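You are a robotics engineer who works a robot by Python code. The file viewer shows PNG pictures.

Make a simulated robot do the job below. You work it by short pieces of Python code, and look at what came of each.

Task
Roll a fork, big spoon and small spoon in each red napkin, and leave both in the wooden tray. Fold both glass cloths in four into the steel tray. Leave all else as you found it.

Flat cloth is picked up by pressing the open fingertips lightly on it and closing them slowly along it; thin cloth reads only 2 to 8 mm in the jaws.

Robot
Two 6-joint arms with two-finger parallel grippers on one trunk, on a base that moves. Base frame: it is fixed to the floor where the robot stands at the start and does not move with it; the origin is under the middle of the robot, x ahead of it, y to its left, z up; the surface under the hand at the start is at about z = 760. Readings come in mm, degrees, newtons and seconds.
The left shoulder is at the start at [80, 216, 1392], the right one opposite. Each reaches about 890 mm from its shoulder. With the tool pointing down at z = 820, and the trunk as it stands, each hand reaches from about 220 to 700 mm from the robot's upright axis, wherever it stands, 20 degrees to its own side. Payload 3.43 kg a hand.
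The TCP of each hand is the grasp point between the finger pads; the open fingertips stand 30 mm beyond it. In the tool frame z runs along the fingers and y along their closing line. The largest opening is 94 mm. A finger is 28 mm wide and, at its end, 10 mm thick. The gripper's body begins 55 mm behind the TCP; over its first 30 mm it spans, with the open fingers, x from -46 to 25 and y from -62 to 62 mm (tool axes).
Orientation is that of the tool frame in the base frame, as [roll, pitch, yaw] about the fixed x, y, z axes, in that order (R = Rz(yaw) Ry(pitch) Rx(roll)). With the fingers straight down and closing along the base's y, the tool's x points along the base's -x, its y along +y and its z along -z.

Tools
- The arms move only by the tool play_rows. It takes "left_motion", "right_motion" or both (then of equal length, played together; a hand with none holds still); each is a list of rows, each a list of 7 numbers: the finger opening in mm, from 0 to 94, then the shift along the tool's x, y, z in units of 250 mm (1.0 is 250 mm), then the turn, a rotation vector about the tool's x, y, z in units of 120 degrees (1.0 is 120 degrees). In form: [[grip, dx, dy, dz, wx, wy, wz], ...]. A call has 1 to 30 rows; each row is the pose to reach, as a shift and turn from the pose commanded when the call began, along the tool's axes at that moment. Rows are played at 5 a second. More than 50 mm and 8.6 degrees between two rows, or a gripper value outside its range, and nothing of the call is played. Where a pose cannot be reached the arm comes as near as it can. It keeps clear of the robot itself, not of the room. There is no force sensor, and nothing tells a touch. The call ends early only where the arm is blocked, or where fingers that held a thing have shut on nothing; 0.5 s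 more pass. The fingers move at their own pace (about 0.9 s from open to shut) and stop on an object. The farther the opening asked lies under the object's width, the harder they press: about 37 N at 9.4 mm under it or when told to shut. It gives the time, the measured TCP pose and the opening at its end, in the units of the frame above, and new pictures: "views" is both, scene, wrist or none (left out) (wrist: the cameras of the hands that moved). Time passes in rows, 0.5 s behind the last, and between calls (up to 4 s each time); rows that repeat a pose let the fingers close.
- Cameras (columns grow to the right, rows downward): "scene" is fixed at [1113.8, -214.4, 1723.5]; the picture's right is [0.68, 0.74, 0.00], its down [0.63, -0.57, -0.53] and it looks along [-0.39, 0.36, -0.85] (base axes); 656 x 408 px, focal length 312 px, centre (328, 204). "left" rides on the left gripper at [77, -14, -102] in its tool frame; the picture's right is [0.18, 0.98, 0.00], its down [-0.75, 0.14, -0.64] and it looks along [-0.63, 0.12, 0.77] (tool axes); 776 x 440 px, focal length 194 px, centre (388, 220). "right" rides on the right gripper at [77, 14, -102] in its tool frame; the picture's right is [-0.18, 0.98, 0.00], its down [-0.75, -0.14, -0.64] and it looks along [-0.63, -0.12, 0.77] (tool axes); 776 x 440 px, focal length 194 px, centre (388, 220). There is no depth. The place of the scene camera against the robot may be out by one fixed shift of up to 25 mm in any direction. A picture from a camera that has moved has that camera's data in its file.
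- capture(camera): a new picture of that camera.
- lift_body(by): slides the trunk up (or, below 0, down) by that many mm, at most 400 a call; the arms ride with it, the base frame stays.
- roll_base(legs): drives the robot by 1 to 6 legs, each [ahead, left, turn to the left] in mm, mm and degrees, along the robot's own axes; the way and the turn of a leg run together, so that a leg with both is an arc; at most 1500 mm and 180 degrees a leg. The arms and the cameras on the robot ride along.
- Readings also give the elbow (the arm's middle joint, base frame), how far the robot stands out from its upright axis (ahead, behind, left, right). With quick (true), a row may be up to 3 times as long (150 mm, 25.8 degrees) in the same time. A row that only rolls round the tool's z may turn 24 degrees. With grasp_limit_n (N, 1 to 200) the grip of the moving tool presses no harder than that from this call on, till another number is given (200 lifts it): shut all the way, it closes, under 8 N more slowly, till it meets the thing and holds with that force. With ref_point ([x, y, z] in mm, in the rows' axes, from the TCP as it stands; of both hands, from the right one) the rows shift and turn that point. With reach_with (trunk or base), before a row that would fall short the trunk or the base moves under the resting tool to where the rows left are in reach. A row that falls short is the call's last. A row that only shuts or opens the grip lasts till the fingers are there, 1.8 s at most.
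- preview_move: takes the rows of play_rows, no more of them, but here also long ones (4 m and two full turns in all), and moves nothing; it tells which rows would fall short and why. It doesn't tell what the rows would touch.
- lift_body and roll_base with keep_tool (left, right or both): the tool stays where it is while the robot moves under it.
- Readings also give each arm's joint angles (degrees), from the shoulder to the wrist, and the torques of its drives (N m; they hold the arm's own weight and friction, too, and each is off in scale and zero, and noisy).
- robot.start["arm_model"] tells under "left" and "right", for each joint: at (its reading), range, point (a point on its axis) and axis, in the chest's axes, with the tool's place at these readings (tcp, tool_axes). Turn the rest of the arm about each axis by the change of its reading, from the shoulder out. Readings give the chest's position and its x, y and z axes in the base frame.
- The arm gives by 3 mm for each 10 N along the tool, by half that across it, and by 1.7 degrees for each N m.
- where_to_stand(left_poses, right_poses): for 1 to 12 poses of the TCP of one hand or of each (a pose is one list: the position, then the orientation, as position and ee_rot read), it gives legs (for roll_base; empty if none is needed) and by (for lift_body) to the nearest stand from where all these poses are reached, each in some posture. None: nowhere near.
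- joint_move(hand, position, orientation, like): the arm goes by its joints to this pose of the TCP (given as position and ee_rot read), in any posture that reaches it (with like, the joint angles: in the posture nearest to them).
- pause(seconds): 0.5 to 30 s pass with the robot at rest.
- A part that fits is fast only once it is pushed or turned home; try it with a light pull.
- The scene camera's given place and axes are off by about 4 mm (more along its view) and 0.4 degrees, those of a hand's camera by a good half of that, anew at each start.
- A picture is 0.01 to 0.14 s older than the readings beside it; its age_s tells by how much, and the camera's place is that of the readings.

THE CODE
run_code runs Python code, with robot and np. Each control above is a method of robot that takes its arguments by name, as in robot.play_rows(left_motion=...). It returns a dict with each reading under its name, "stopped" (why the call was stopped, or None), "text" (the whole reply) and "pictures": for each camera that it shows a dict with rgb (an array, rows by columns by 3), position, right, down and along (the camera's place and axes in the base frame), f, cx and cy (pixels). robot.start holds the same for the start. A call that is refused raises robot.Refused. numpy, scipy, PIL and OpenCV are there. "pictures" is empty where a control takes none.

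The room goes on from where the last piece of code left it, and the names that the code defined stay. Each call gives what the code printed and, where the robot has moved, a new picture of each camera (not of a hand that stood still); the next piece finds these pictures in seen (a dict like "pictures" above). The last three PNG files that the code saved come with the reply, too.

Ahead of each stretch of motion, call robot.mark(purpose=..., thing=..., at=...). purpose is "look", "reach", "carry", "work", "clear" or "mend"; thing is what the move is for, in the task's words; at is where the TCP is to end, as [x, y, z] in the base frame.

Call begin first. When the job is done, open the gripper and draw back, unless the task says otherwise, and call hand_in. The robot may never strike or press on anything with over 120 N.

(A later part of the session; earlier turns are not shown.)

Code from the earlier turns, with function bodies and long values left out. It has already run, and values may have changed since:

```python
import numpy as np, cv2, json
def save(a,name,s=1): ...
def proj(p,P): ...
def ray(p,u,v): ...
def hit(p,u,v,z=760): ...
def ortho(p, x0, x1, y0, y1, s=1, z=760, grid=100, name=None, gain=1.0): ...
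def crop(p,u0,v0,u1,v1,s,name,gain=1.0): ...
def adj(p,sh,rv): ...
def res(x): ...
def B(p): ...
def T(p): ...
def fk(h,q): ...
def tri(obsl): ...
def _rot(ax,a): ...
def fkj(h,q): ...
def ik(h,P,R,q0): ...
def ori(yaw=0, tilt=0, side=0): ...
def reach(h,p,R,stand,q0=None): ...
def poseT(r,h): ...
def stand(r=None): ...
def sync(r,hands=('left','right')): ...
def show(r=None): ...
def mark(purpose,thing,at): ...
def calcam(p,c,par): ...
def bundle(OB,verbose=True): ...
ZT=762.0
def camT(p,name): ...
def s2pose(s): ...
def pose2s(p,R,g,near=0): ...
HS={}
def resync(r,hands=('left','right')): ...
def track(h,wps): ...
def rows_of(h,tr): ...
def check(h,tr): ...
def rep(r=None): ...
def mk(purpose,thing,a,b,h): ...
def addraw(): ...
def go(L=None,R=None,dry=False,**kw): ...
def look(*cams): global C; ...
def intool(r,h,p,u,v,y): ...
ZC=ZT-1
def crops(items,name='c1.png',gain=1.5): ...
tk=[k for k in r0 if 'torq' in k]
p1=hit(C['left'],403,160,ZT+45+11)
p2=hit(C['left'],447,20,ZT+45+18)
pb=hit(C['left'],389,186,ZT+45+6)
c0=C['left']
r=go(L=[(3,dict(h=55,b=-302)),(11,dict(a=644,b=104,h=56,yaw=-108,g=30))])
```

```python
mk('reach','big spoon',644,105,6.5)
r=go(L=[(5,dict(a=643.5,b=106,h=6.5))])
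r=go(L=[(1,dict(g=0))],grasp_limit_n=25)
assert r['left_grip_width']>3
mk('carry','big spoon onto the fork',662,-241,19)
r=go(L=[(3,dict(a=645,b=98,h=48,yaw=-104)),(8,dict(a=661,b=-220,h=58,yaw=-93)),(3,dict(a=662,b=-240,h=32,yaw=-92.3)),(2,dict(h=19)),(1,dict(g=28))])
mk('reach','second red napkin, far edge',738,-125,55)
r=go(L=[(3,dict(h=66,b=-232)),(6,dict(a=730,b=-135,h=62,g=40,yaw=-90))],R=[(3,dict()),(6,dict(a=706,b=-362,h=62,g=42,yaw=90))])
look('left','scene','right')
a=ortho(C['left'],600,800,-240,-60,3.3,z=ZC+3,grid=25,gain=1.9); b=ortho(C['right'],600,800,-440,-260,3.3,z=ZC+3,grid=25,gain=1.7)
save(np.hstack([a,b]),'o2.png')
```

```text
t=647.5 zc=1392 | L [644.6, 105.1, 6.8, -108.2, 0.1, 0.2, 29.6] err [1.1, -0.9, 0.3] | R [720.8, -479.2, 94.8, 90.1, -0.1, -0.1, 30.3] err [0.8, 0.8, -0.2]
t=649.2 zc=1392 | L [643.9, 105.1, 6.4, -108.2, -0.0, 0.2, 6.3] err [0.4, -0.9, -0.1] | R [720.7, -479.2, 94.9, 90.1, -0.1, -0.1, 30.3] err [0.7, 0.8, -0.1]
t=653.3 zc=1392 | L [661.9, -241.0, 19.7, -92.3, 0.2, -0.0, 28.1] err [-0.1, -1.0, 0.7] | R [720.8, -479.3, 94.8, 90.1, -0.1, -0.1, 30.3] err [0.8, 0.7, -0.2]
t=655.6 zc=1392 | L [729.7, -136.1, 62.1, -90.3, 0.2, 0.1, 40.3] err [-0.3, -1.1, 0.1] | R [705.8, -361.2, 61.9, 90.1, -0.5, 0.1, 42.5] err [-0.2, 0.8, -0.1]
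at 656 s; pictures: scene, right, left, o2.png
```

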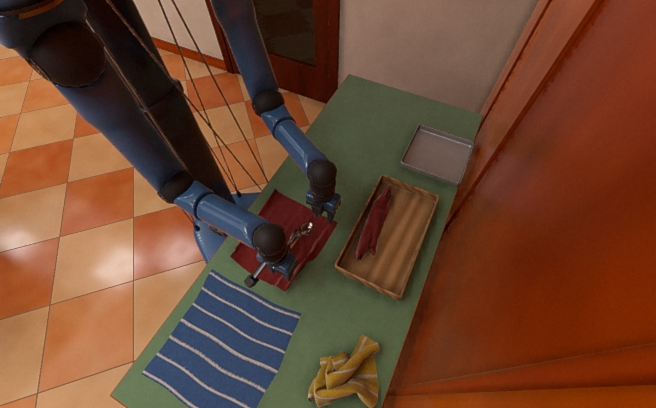

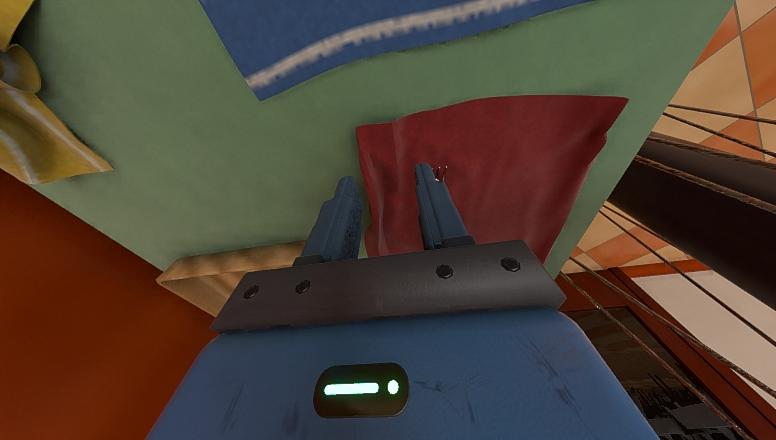

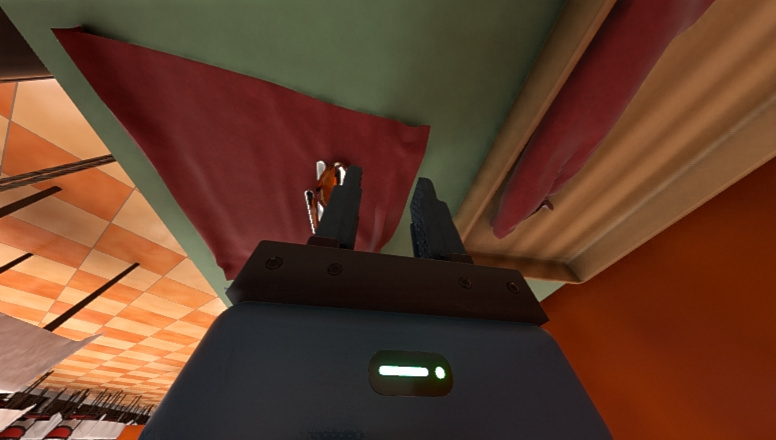

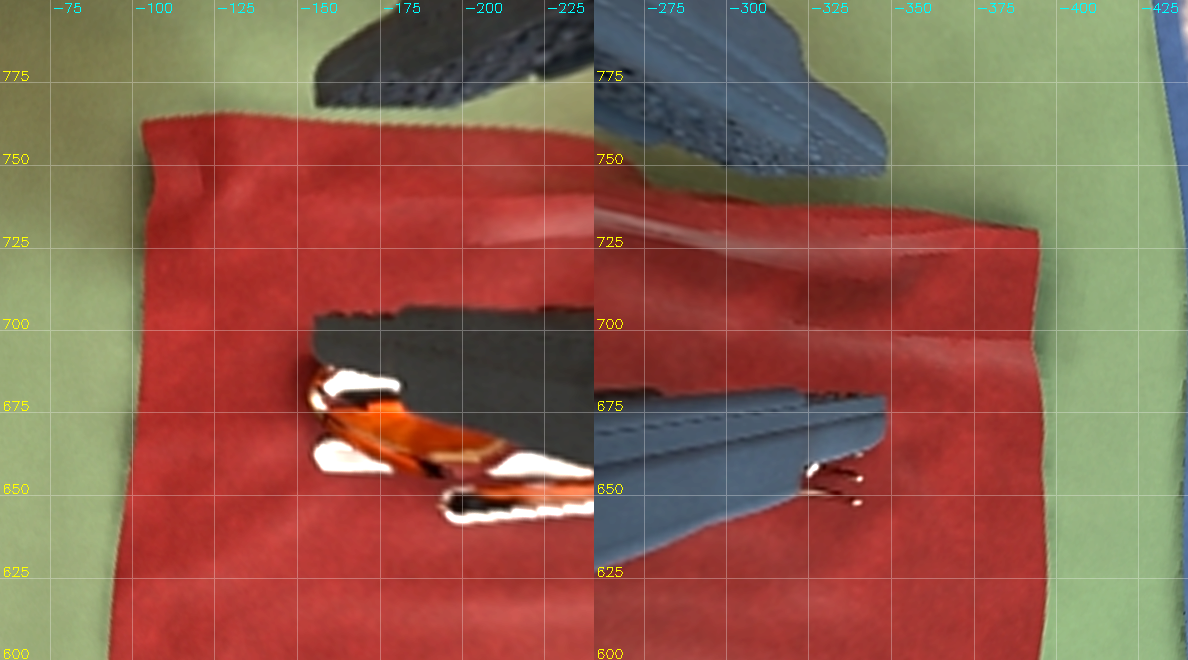

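```python
mk('reach','second red napkin, far edge',742,-124,-3)
r=go(L=[(4,dict(a=741,b=-123,h=14,g=35)),(2,dict(h=-3.4))],R=[(4,dict(a=715,b=-375,h=16,g=38)),(2,dict(h=-2.6))])
mk('work','second red napkin, fold over the cutlery',622,-122,16)
r=go(L=[(2,dict(g=0))],R=[(2,dict(g=0))],grasp_limit_n=200)
assert r['left_grip_width']>1 and r['right_grip_width']>1
r=go(L=[(5,dict(a=720,h=42,tilt=8,b=-122)),(4,dict(a=686,h=58,tilt=18)),(4,dict(a=650,h=44,tilt=28)),(4,dict(a=624,h=17,tilt=36,b=-120))],
     R=[(5,dict(a=699,h=36,tilt=8)),(4,dict(a=670,h=50,tilt=18)),(4,dict(a=638,h=40,tilt=28)),(4,dict(a=612,h=16,tilt=36,b=-374))])
look('left','scene','right')
crops([(C['left'],250,90,520,260,3),(C['right'],250,90,520,260,3)],gain=1.8)
crops([(C['scene'],220,175,360,300,6)],gain=1.7,name='c2.png')
```

```text
t=657.0 zc=1392 | L [741.2, -124.1, -0.9, -90.2, 0.2, 0.1, 35.1] err [0.2, -1.1, 2.5] | R [715.0, -374.0, -1.0, 90.1, -0.2, 0.1, 38.5] err [-0.0, 1.0, 1.6]
t=663.4 zc=1392 | L [741.6, -124.3, -0.9, -90.3, 0.2, -0.1, 2.2] err [0.6, -1.3, 2.5] | R [714.5, -373.7, -1.0, 90.0, -0.2, -0.1, 3.0] err [-0.5, 1.3, 1.6]
t=667.3 zc=1392 | L [624.3, -120.9, 16.8, -90.1, 36.1, -0.1, 2.2] err [0.3, -0.9, -0.2] | R [616.2, -373.8, 20.2, 90.3, 34.6, 0.5, 3.0] err [4.2, 0.2, 4.2]
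at 667 s; pictures: scene, right, left, c1.png, c2.png
```

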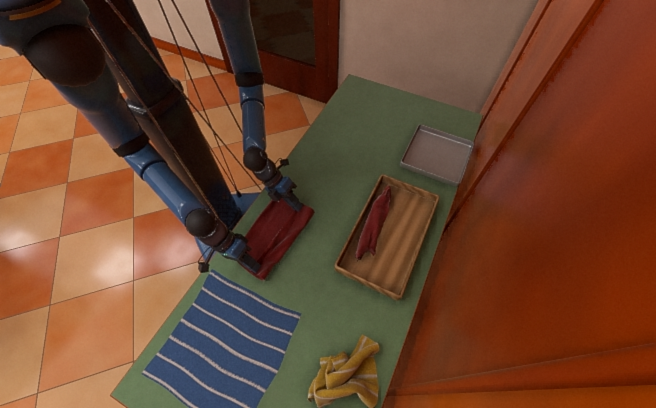

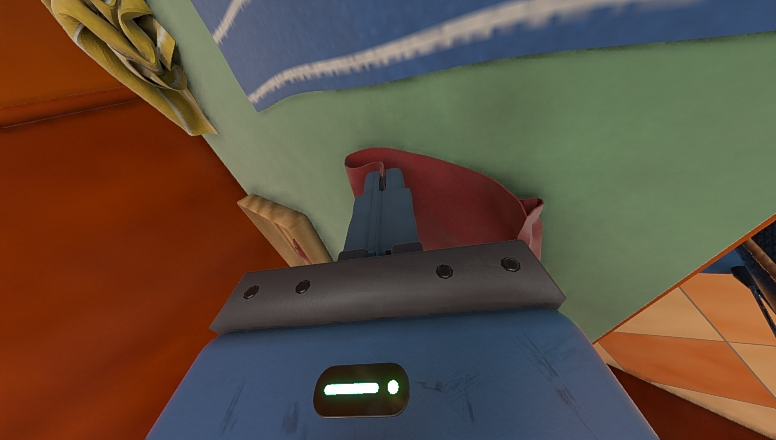

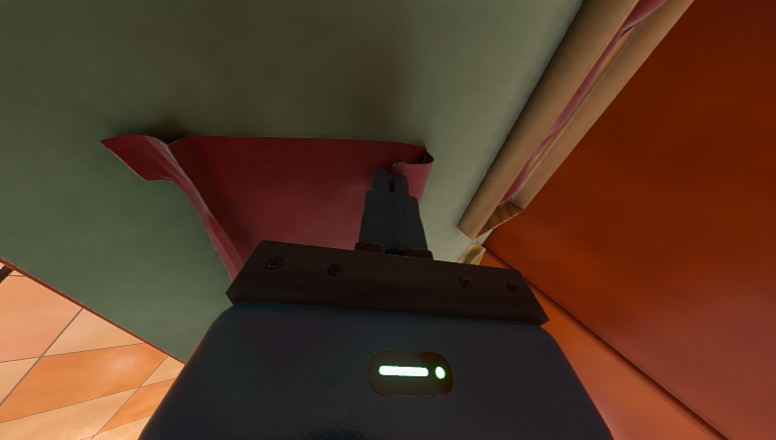

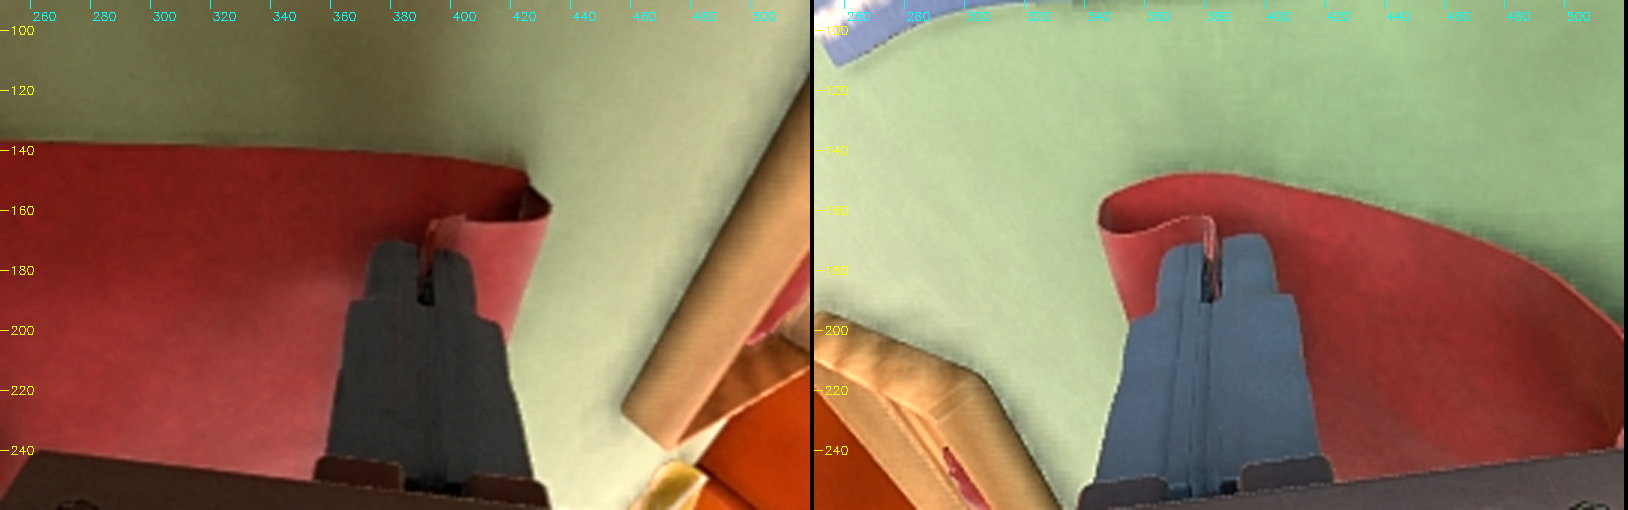

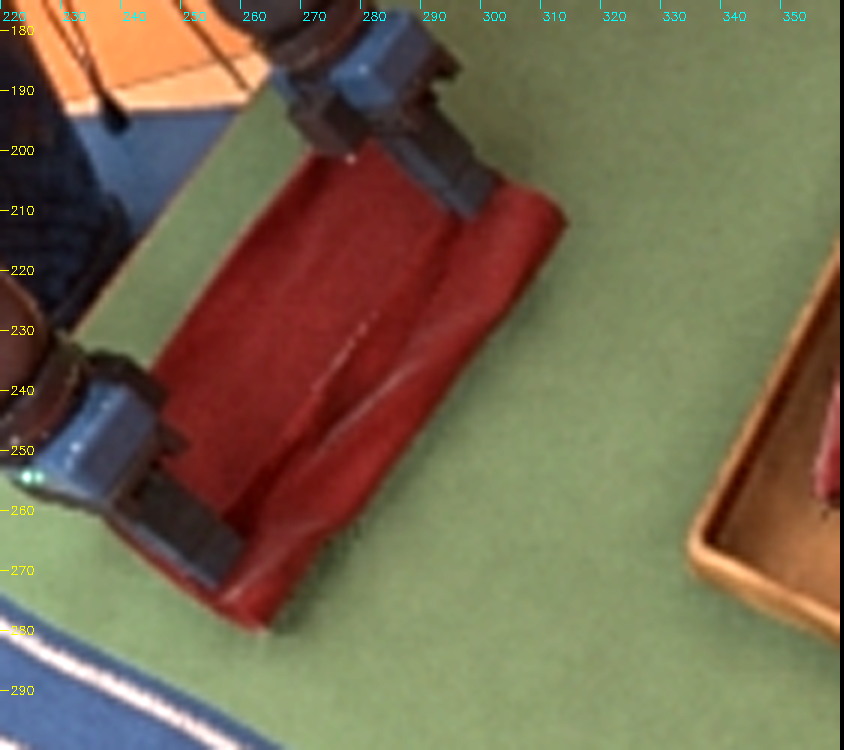

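```python
print(r['text'])
```

```text
time_s: 667.3
left_position: [610.3, 101.0, 803.0]
left_ee_rot: [143.9, 0.0, 110.6]
left_grip_width: 2.2
left_joint angles: [-55.0, -11.7, 0.0, 97.4, -31.7, -66.4, -27.2]
left_joint torques: [1.68, 5.67, 0.76, 8.72, -0.71, 0.19, 0.28]
left_elbow: [237.0, 235.0, 1030.0]
right_position: [692.6, -138.4, 806.9]
right_ee_rot: [-145.4, 0.3, -69.1]
right_grip_width: 3.0
right_joint angles: [17.8, -29.5, 0.0, 111.2, 13.6, -49.3, -113.7]
right_joint torques: [-0.14, 0.93, -0.93, 7.2, 0.06, 0.5, -0.1]
right_elbow: [276.0, -197.0, 1058.0]
right hand out of reach, approached as far as the arm can: row 17 (row 17: the arm would meet the robot's body; short by 6.0 mm and 1.0 degrees)
left joints allow a turn about the tool's z of: [140.0, -200.0]
right joints allow a turn about the tool's z of: [280.0, -60.0]
trunk travel left (down, up): [-724.0, 116.0]
robot x, y, heading: [271.3, -13.2, 20.9]
stands out: [390.0, 390.0, 370.0, 370.0]
chest position: [270.2, -15.9, 1391.9]
chest axes: [[0.9348, 0.3553, -0.0002], [-0.3553, 0.9348, 0.0], [0.0002, 0.0001, 1.0]]
at 667 s; pictures: none, as the robot has not moved
```

```python
resync(r); HS['left'][6]=0; HS['right'][6]=0
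mk('reach','second red napkin, near corners',535,-115,65)
r=go(L=[(2,dict(g=18,h=20)),(4,dict(a=606,h=54,tilt=22,b=-117)),(5,dict(a=540,b=-118,h=65,tilt=0,g=38,yaw=-90,side=0))],R=[(2,dict(g=18,h=22,a=618,tilt=32)),(4,dict(a=604,h=54,tilt=14,b=-376)),(5,dict(a=540,b=-350,h=65,tilt=0,g=38,yaw=90,side=0))])
look('left','scene','right')
a=ortho(C['left'],450,720,-240,-60,3,z=ZC+4,grid=25,gain=1.9); b=ortho(C['right'],450,720,-440,-260,3,z=ZC+4,grid=25,gain=1.7)
save(np.hstack([a,b]),'o2.png')
crops([(C['left'],320,70,540,260,4),(C['right'],240,90,460,260,4)],gain=1.8)
```

```text
t=669.8 zc=1392 | L [539.5, -117.7, 65.5, -90.3, 0.0, 0.1, 38.1] err [-0.5, 0.3, 0.5] | R [539.2, -349.9, 65.6, 90.0, 0.0, -0.3, 37.7] err [-0.8, 0.1, 0.6]
at 670 s; pictures: scene, right, left, o2.png, c1.png
```

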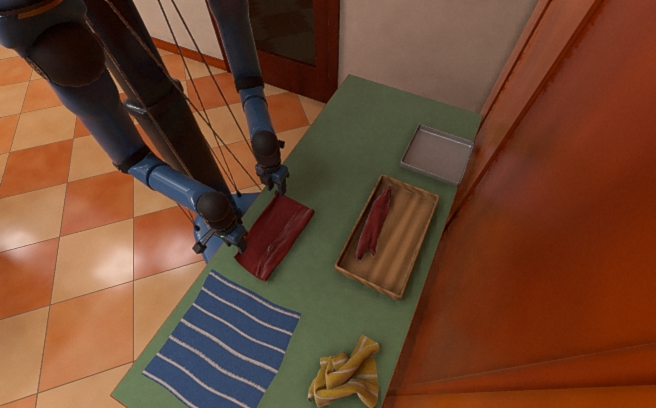

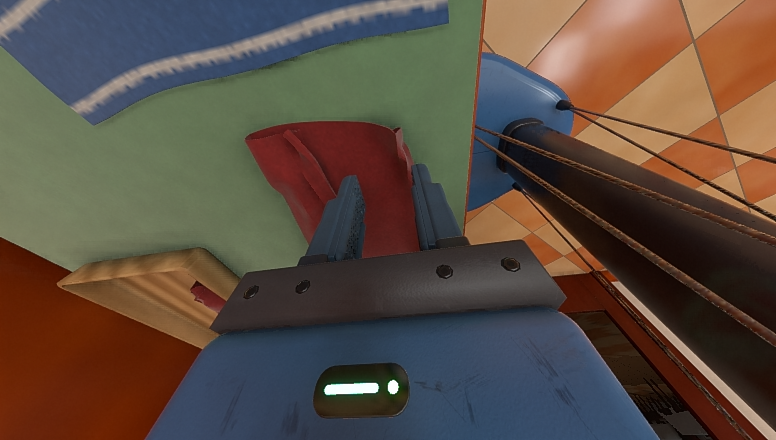

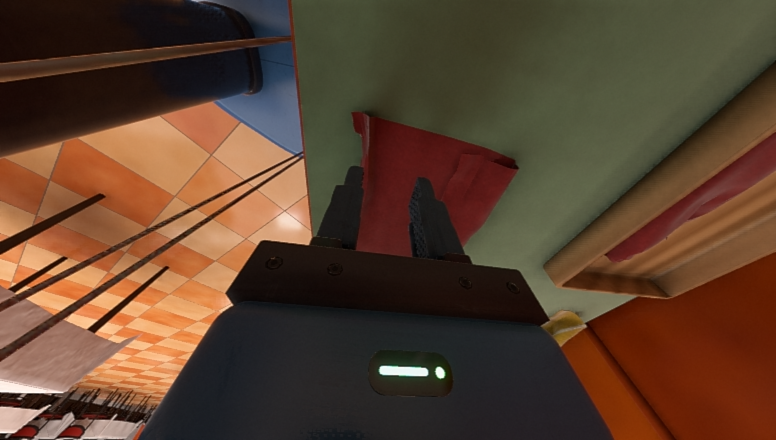

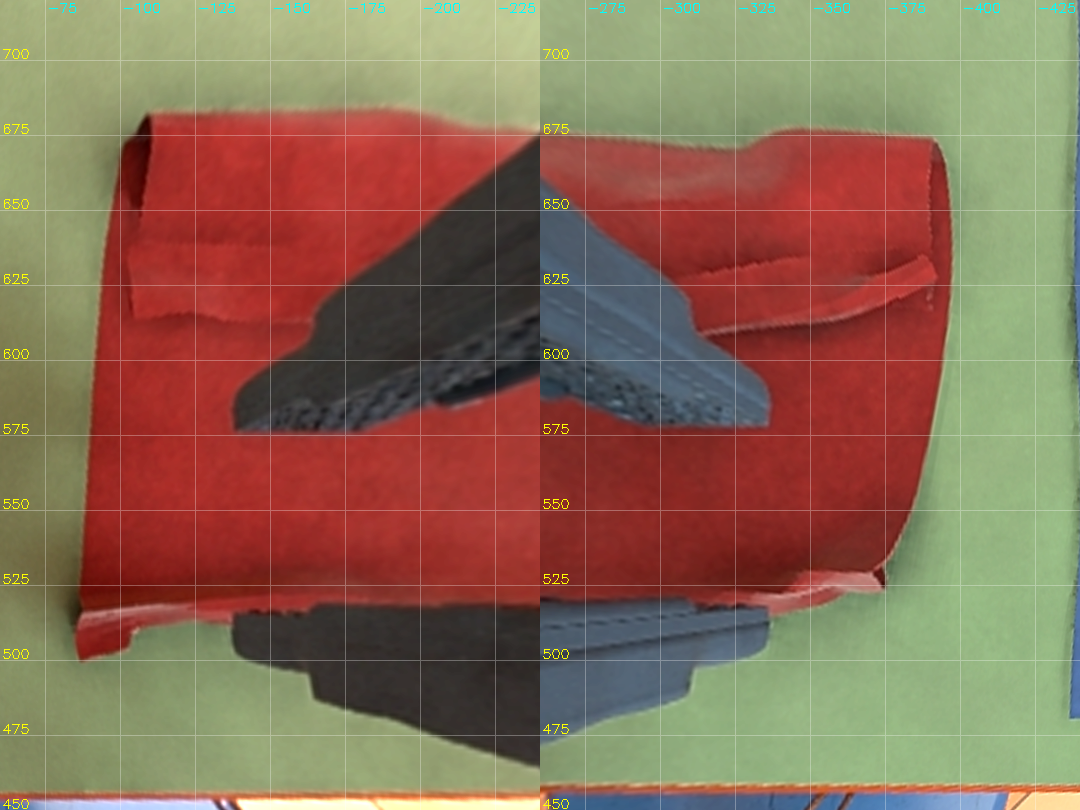

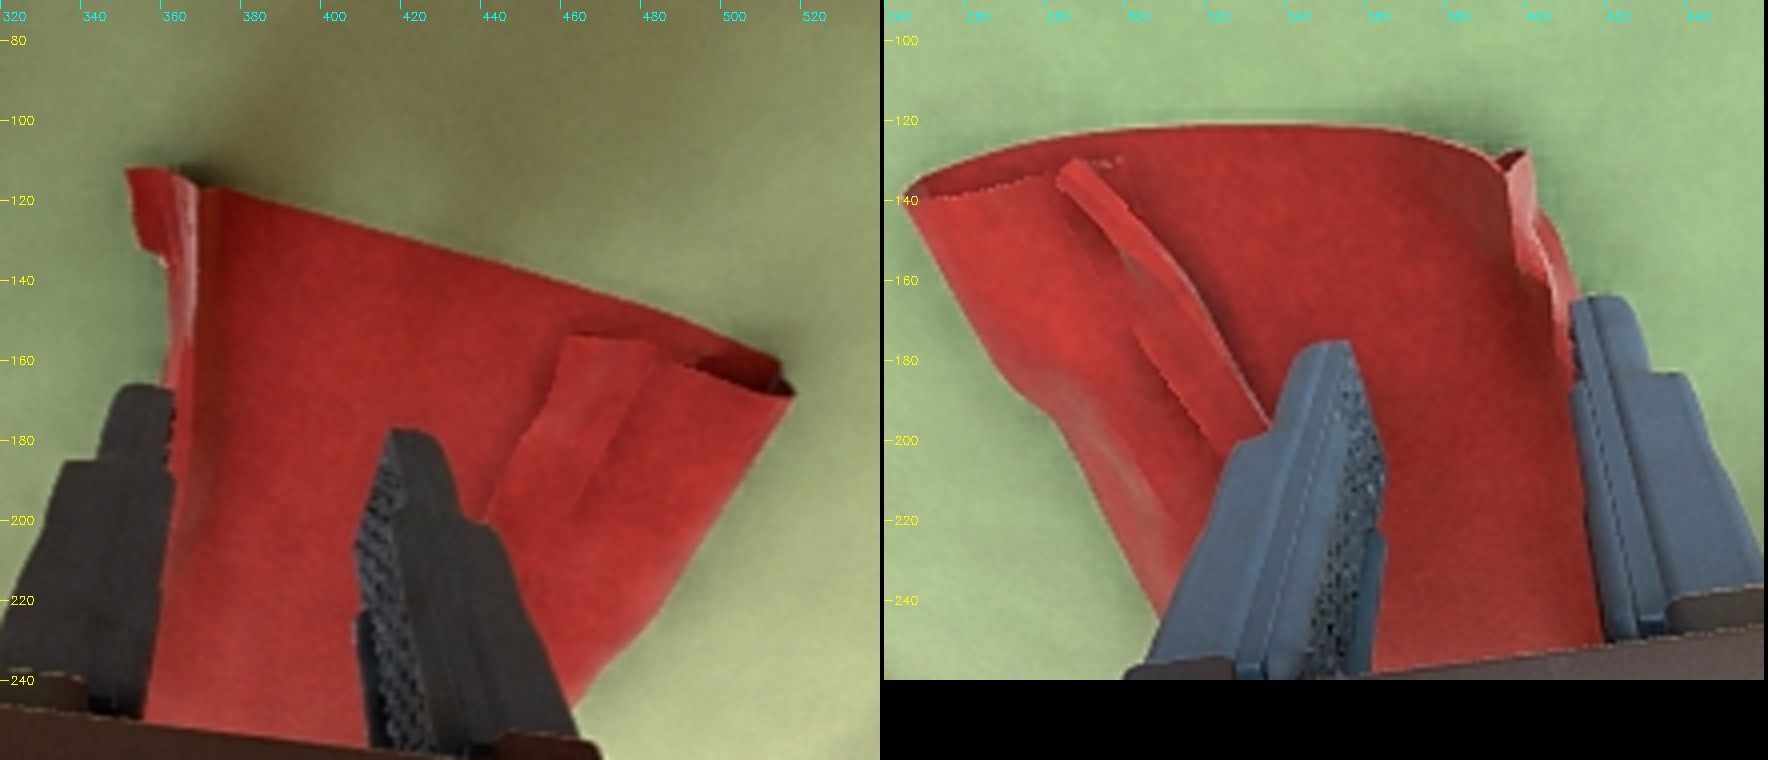

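```python
mk('reach','second red napkin, near corners',517,-106,-3)
r=go(L=[(4,dict(a=517,b=-106,h=22)),(3,dict(h=-3.4))],R=[(4,dict(a=527,b=-355,h=22)),(3,dict(h=-3))])
mk('work','second red napkin, roll it over the cutlery',736,-120,11)
r=go(L=[(2,dict(g=0))],R=[(2,dict(g=0))])
assert r['left_grip_width']>1 and r['right_grip_width']>1
r=go(L=[(4,dict(a=546,h=54,b=-108)),(4,dict(a=618,h=90,b=-113)),(4,dict(a=690,h=62,b=-118,tilt=-5)),(3,dict(a=725,h=27,b=-120,tilt=-8)),(3,dict(a=736,h=11))],
     R=[(4,dict(a=553,h=48,b=-357)),(4,dict(a=618,h=80,b=-363)),(4,dict(a=683,h=56,b=-369,tilt=-5)),(3,dict(a=715,h=25,b=-371,tilt=-8)),(3,dict(a=725,h=11))])
look('left','scene','right')
crops([(C['left'],220,90,490,260,3),(C['right'],300,90,570,260,3)],gain=1.8)
a=ortho(C['left'],580,780,-240,-60,3,z=ZC+8,grid=25,gain=1.9); b=ortho(C['right'],580,780,-440,-260,3,z=ZC+8,grid=25,gain=1.7)
save(np.hstack([a,b]),'o2.png')
```

```text
t=671.7 zc=1392 | L [516.9, -105.7, -1.1, -90.3, 0.2, 0.1, 38.1] err [-0.1, 0.3, 2.3] | R [526.9, -354.7, -0.9, 90.0, 0.3, -0.3, 37.7] err [-0.1, 0.3, 2.1]
t=673.8 zc=1392 | L [518.3, -108.2, -0.1, -90.3, 0.4, -0.3, 2.2] err [1.3, -2.2, 3.3] | R [528.3, -355.0, -0.8, 89.9, 0.5, -0.3, 2.6] err [1.3, 0.0, 2.2]
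t=677.8 zc=1392 | L [736.2, -120.4, 11.4, -90.1, -7.8, 0.1, 2.2] err [0.2, -0.4, 0.4] | R [725.3, -371.0, 11.5, 90.0, -7.9, -0.2, 2.6] err [0.3, 0.0, 0.5]
at 678 s; pictures: scene, right, left, c1.png, o2.png
```

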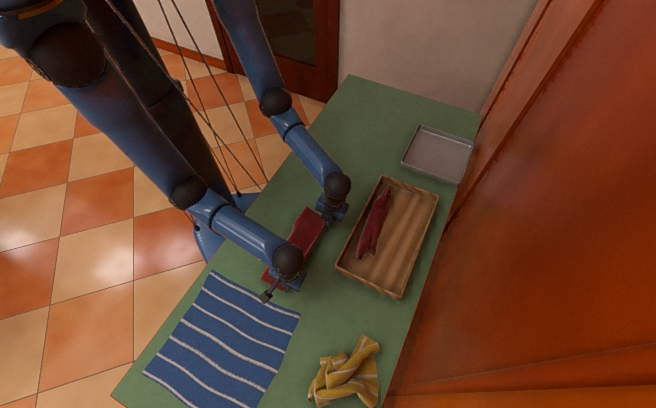

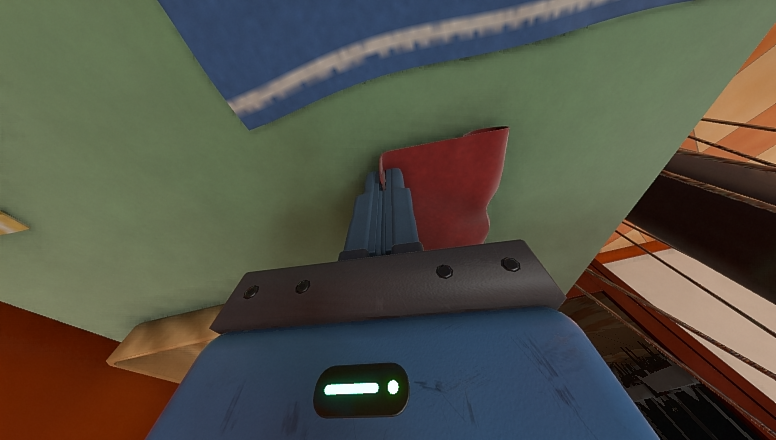

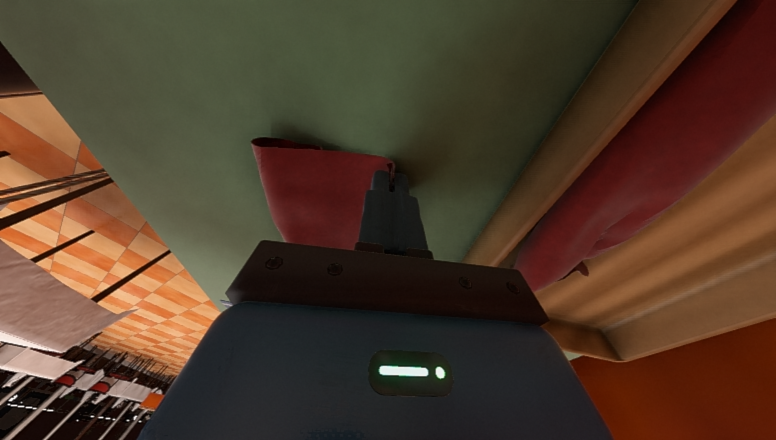

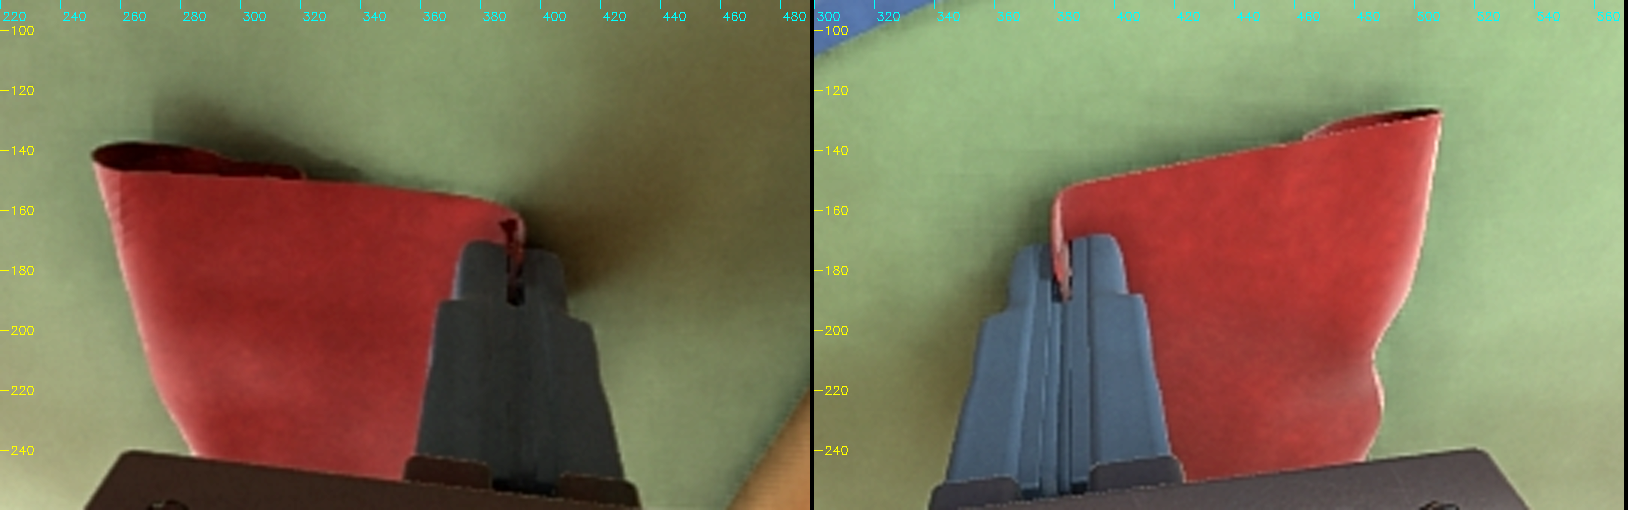

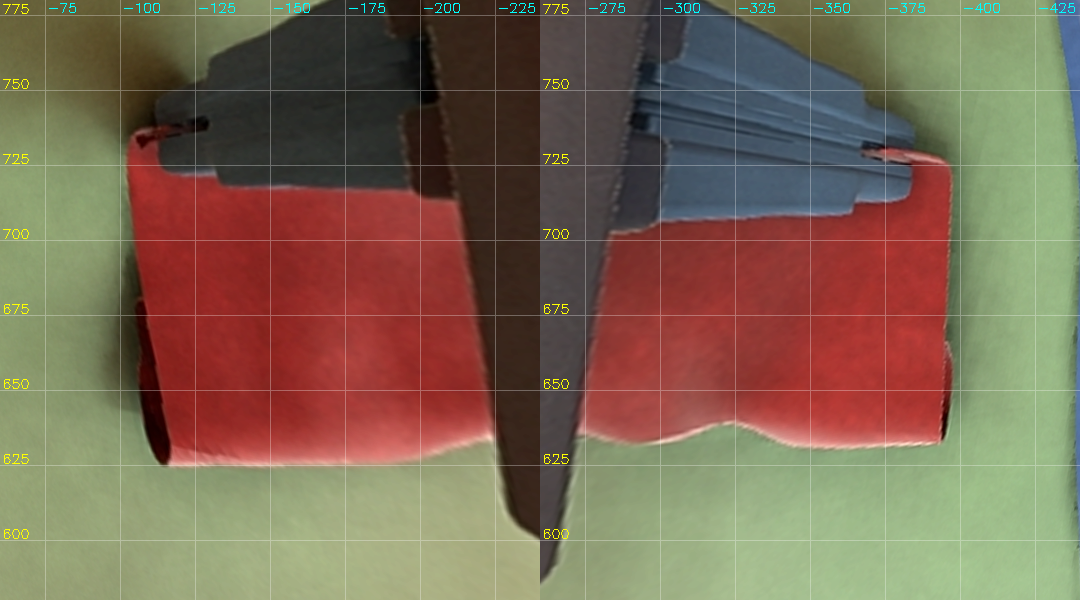

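```python
mk('reach','second napkin roll, its ends',660,-120,55)
r=go(L=[(3,dict(a=748,h=11,b=-117)),(1,dict(g=18)),(3,dict(a=756,h=52,b=-114,g=30)),(5,dict(a=668,b=-128,h=56,tilt=0,g=66))],R=[(3,dict(a=730,h=11)),(1,dict(g=18)),(3,dict(a=738,h=52,b=-373,g=30)),(5,dict(a=660,b=-372,h=56,tilt=0,g=58))])
look('left','scene','right')
crops([(C['left'],300,90,520,260,4),(C['right'],260,90,480,260,4)],gain=1.8)
a=ortho(C['left'],590,790,-240,-60,3,z=ZC+7,grid=25,gain=1.9); b=ortho(C['right'],590,790,-440,-260,3,z=ZC+7,grid=25,gain=1.7)
save(np.hstack([a,b]),'o2.png')
```

```text
t=685.6 zc=1392 | L [667.2, -127.6, 56.4, -90.1, -0.1, 0.2, 66.2] err [-0.8, 0.4, 0.4] | R [659.5, -372.0, 56.7, 89.9, 0.1, -0.1, 57.7] err [-0.5, 0.0, 0.7]
at 686 s; pictures: scene, right, left, c1.png, o2.png
```

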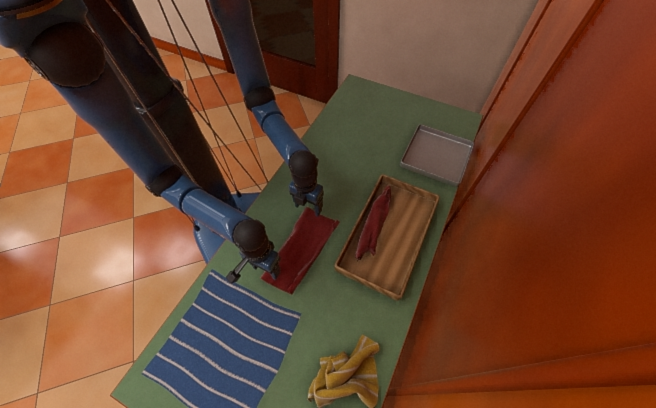

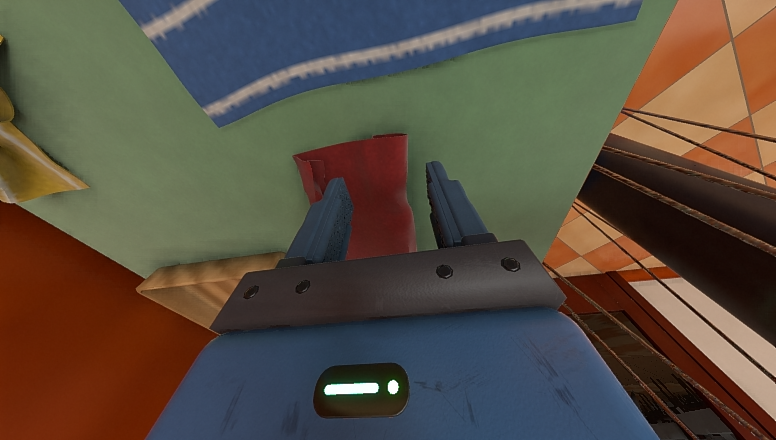

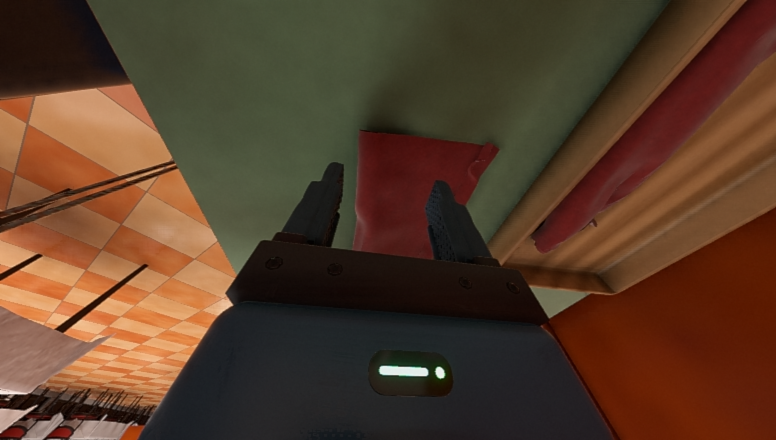

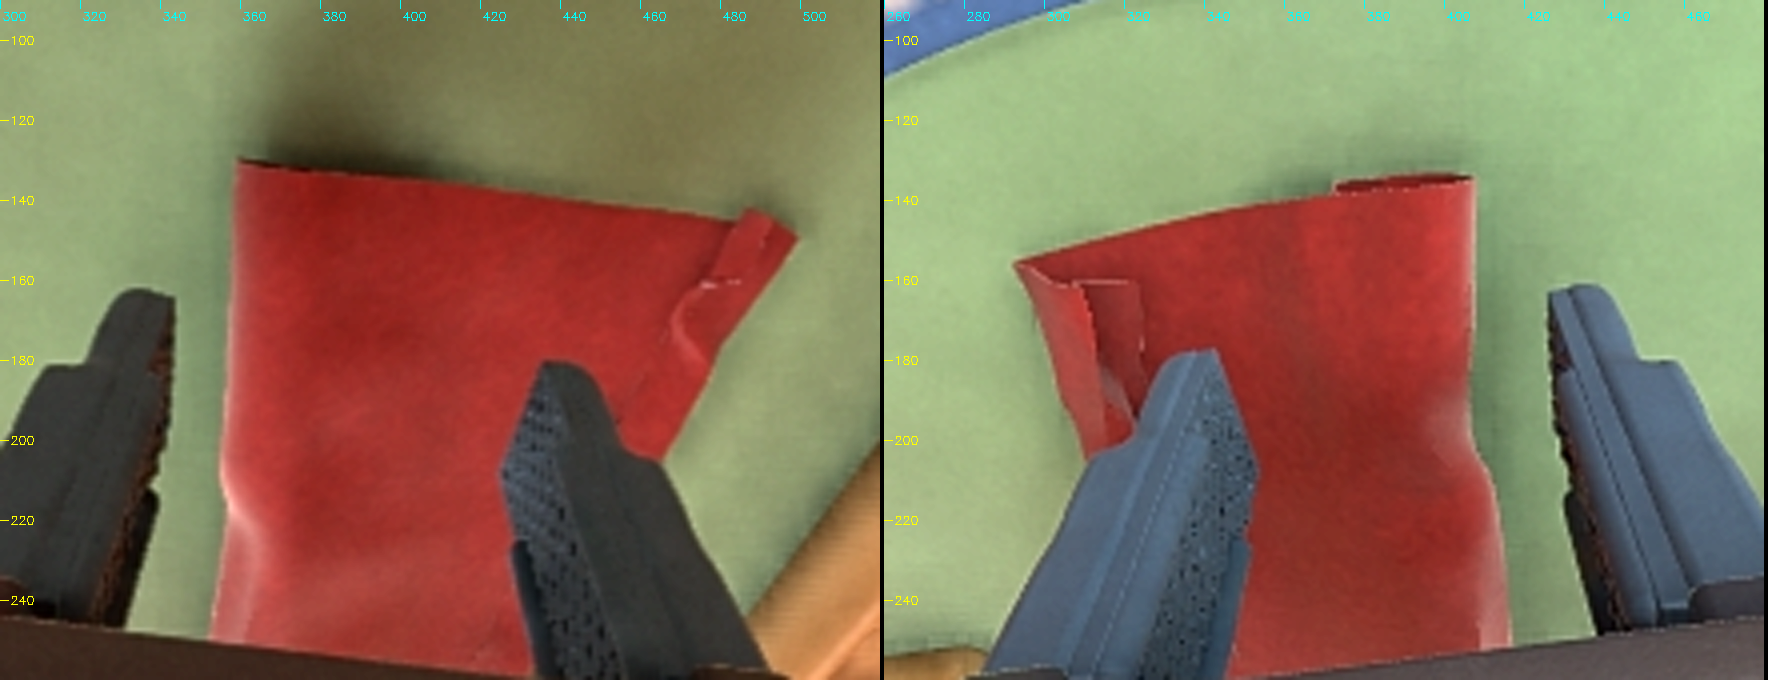

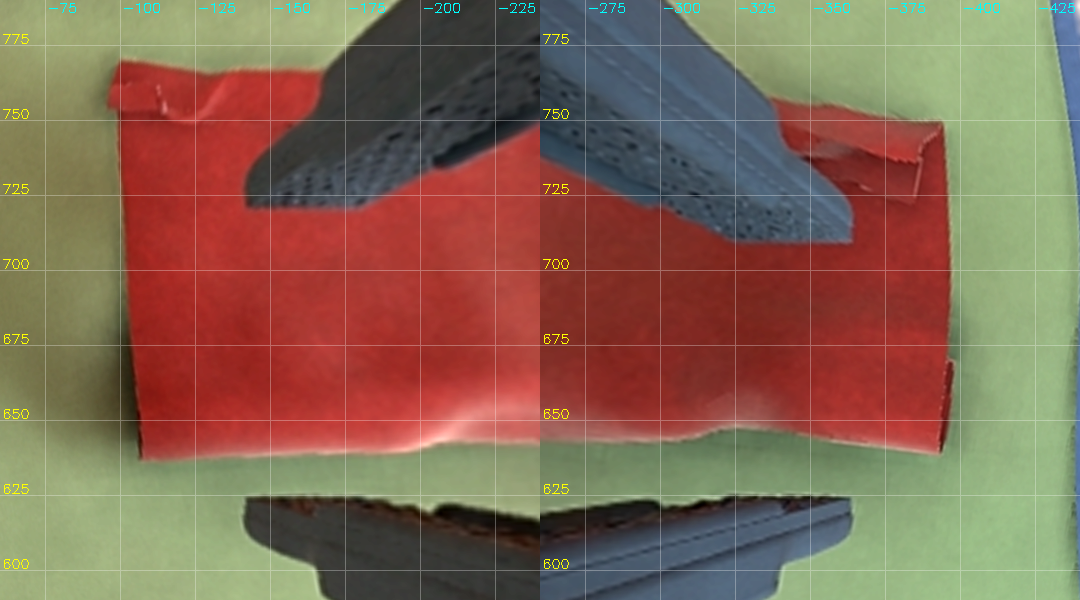

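```python
mk('reach','second napkin roll, its ends',660,-121,-3)
r=go(L=[(3,dict(a=661,b=-121,h=20,g=62)),(3,dict(h=-3.6))],R=[(3,dict(a=655,b=-378,h=20,g=49)),(3,dict(h=-3.6))])
look('left','right'); c0=dict(C)
r=go(L=[(2,dict(g=0))],R=[(2,dict(g=0))],grasp_limit_n=200)
look('left','right','scene'); 
crops([(c0['left'],310,110,480,250,3),(c0['right'],300,110,470,250,3)],gain=1.8,name='c2.png')
crops([(C['left'],330,130,480,250,5),(C['right'],300,130,450,250,5)],gain=2)
```

```text
t=687.1 zc=1392 | L [660.4, -120.8, -0.9, -90.1, 0.1, 0.1, 62.2] err [-0.6, 0.2, 2.7] | R [655.1, -378.0, -1.0, 89.9, 0.3, -0.2, 48.8] err [0.1, -0.0, 2.6]
t=693.3 zc=1392 | L [662.5, -121.3, -0.5, -90.0, 0.3, 0.0, 6.7] err [1.5, -0.3, 3.1] | R [656.0, -377.9, -0.9, 89.9, 0.2, -0.3, 7.0] err [1.0, 0.1, 2.7]
at 694 s; pictures: scene, right, left, c2.png, c1.png
```

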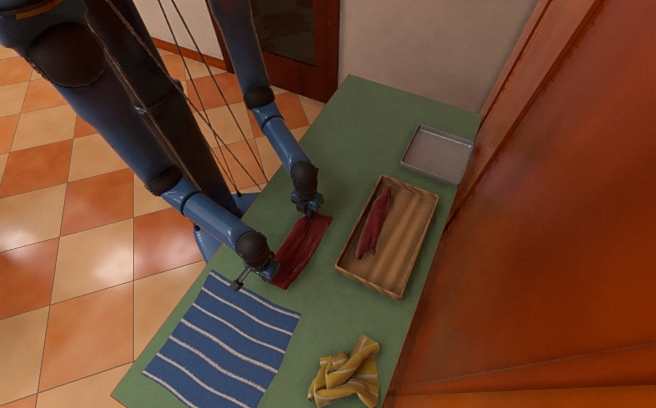

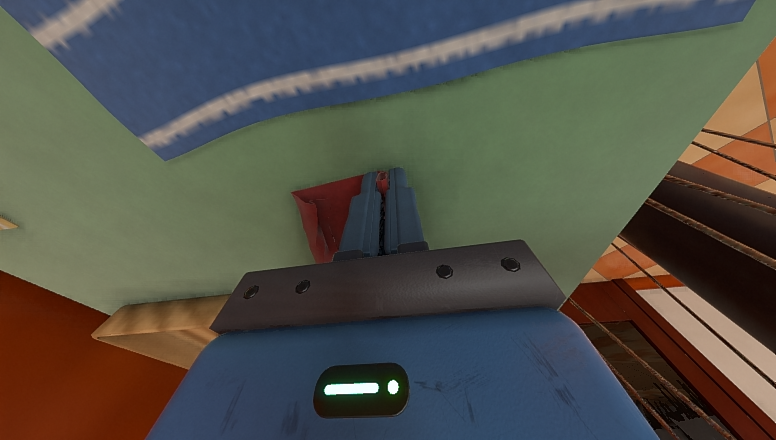

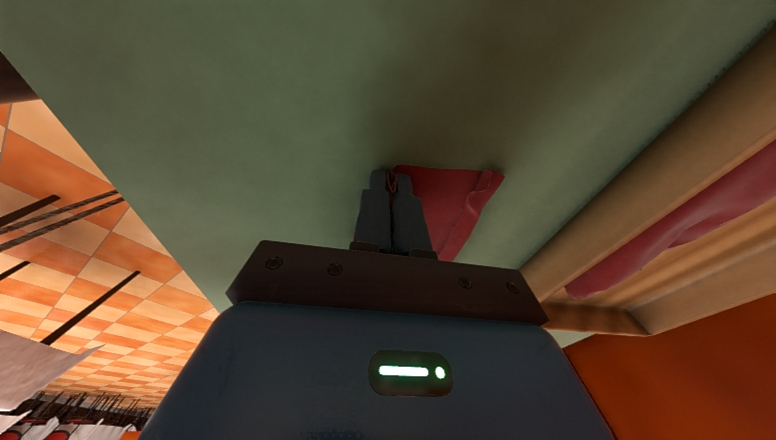

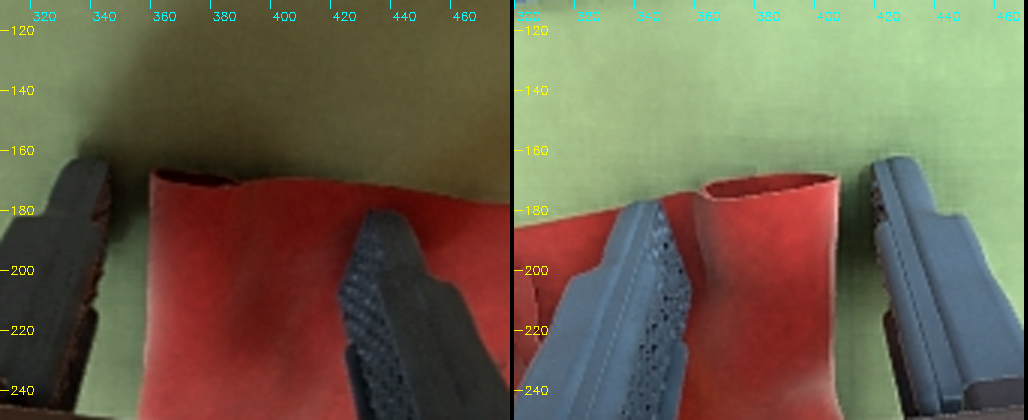

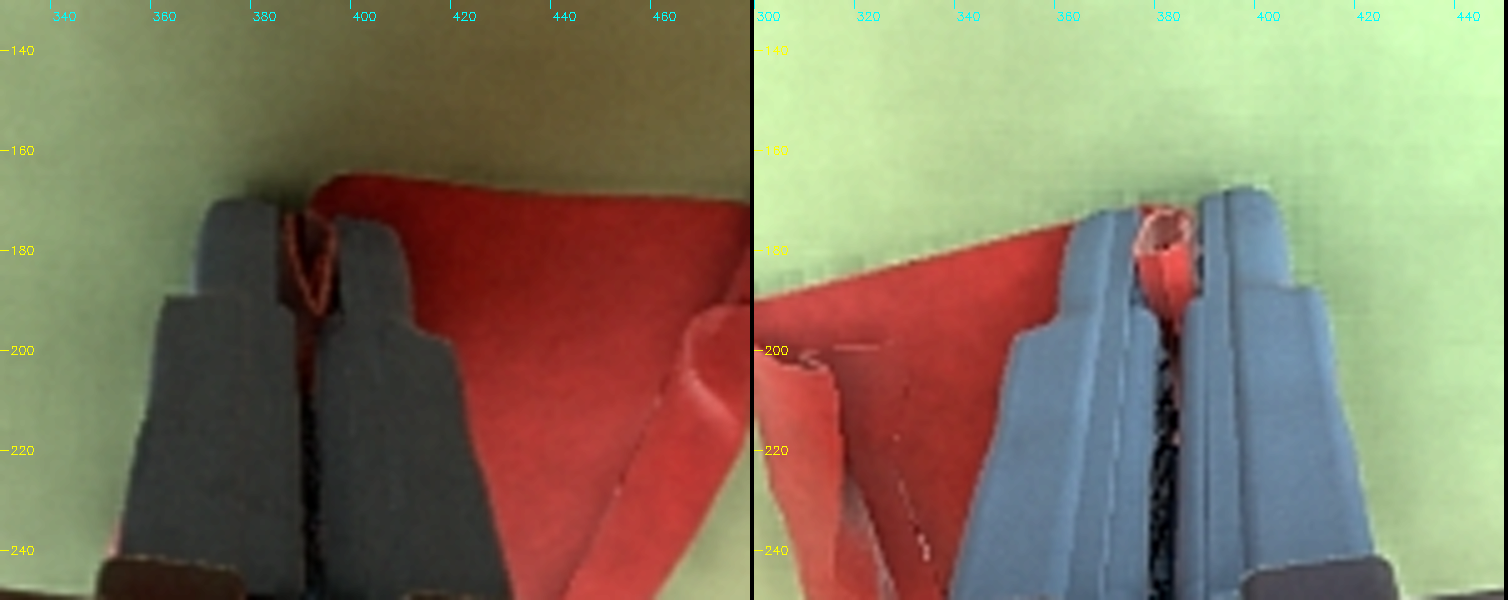

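```python
look('scene'); s0=C['scene']
mk('work','second napkin roll, lift it',655,-122,42)
r=go(L=[(6,dict(a=658,b=-122.5,h=42,tilt=3))],R=[(6,dict(a=654,b=-376.5,h=42,tilt=3))])
for k in tk: print(k,np.round(r[k],2))
look('left','right','scene'); 
crops([(s0,250,195,350,305,7),(C['scene'],250,195,350,305,7)],gain=1.8,name='c2.png')
crops([(C['left'],330,130,480,250,5),(C['right'],300,130,450,250,5)],gain=2)
```

```text
t=699.5 zc=1392 | L [657.4, -122.7, 42.2, -89.9, 2.6, -0.1, 6.7] err [-0.6, -0.2, 0.2] | R [653.3, -376.1, 42.1, 89.9, 2.8, -0.4, 4.4] err [-0.7, 0.4, 0.1]
left_joint torques [ 2.25 12.36  0.34  8.78 -0.09  0.    0.23]
right_joint torques [-0.42  8.66 -1.38  6.52 -0.11 -0.1  -0.07]
at 700 s; pictures: scene, right, left, c2.png, c1.png
```

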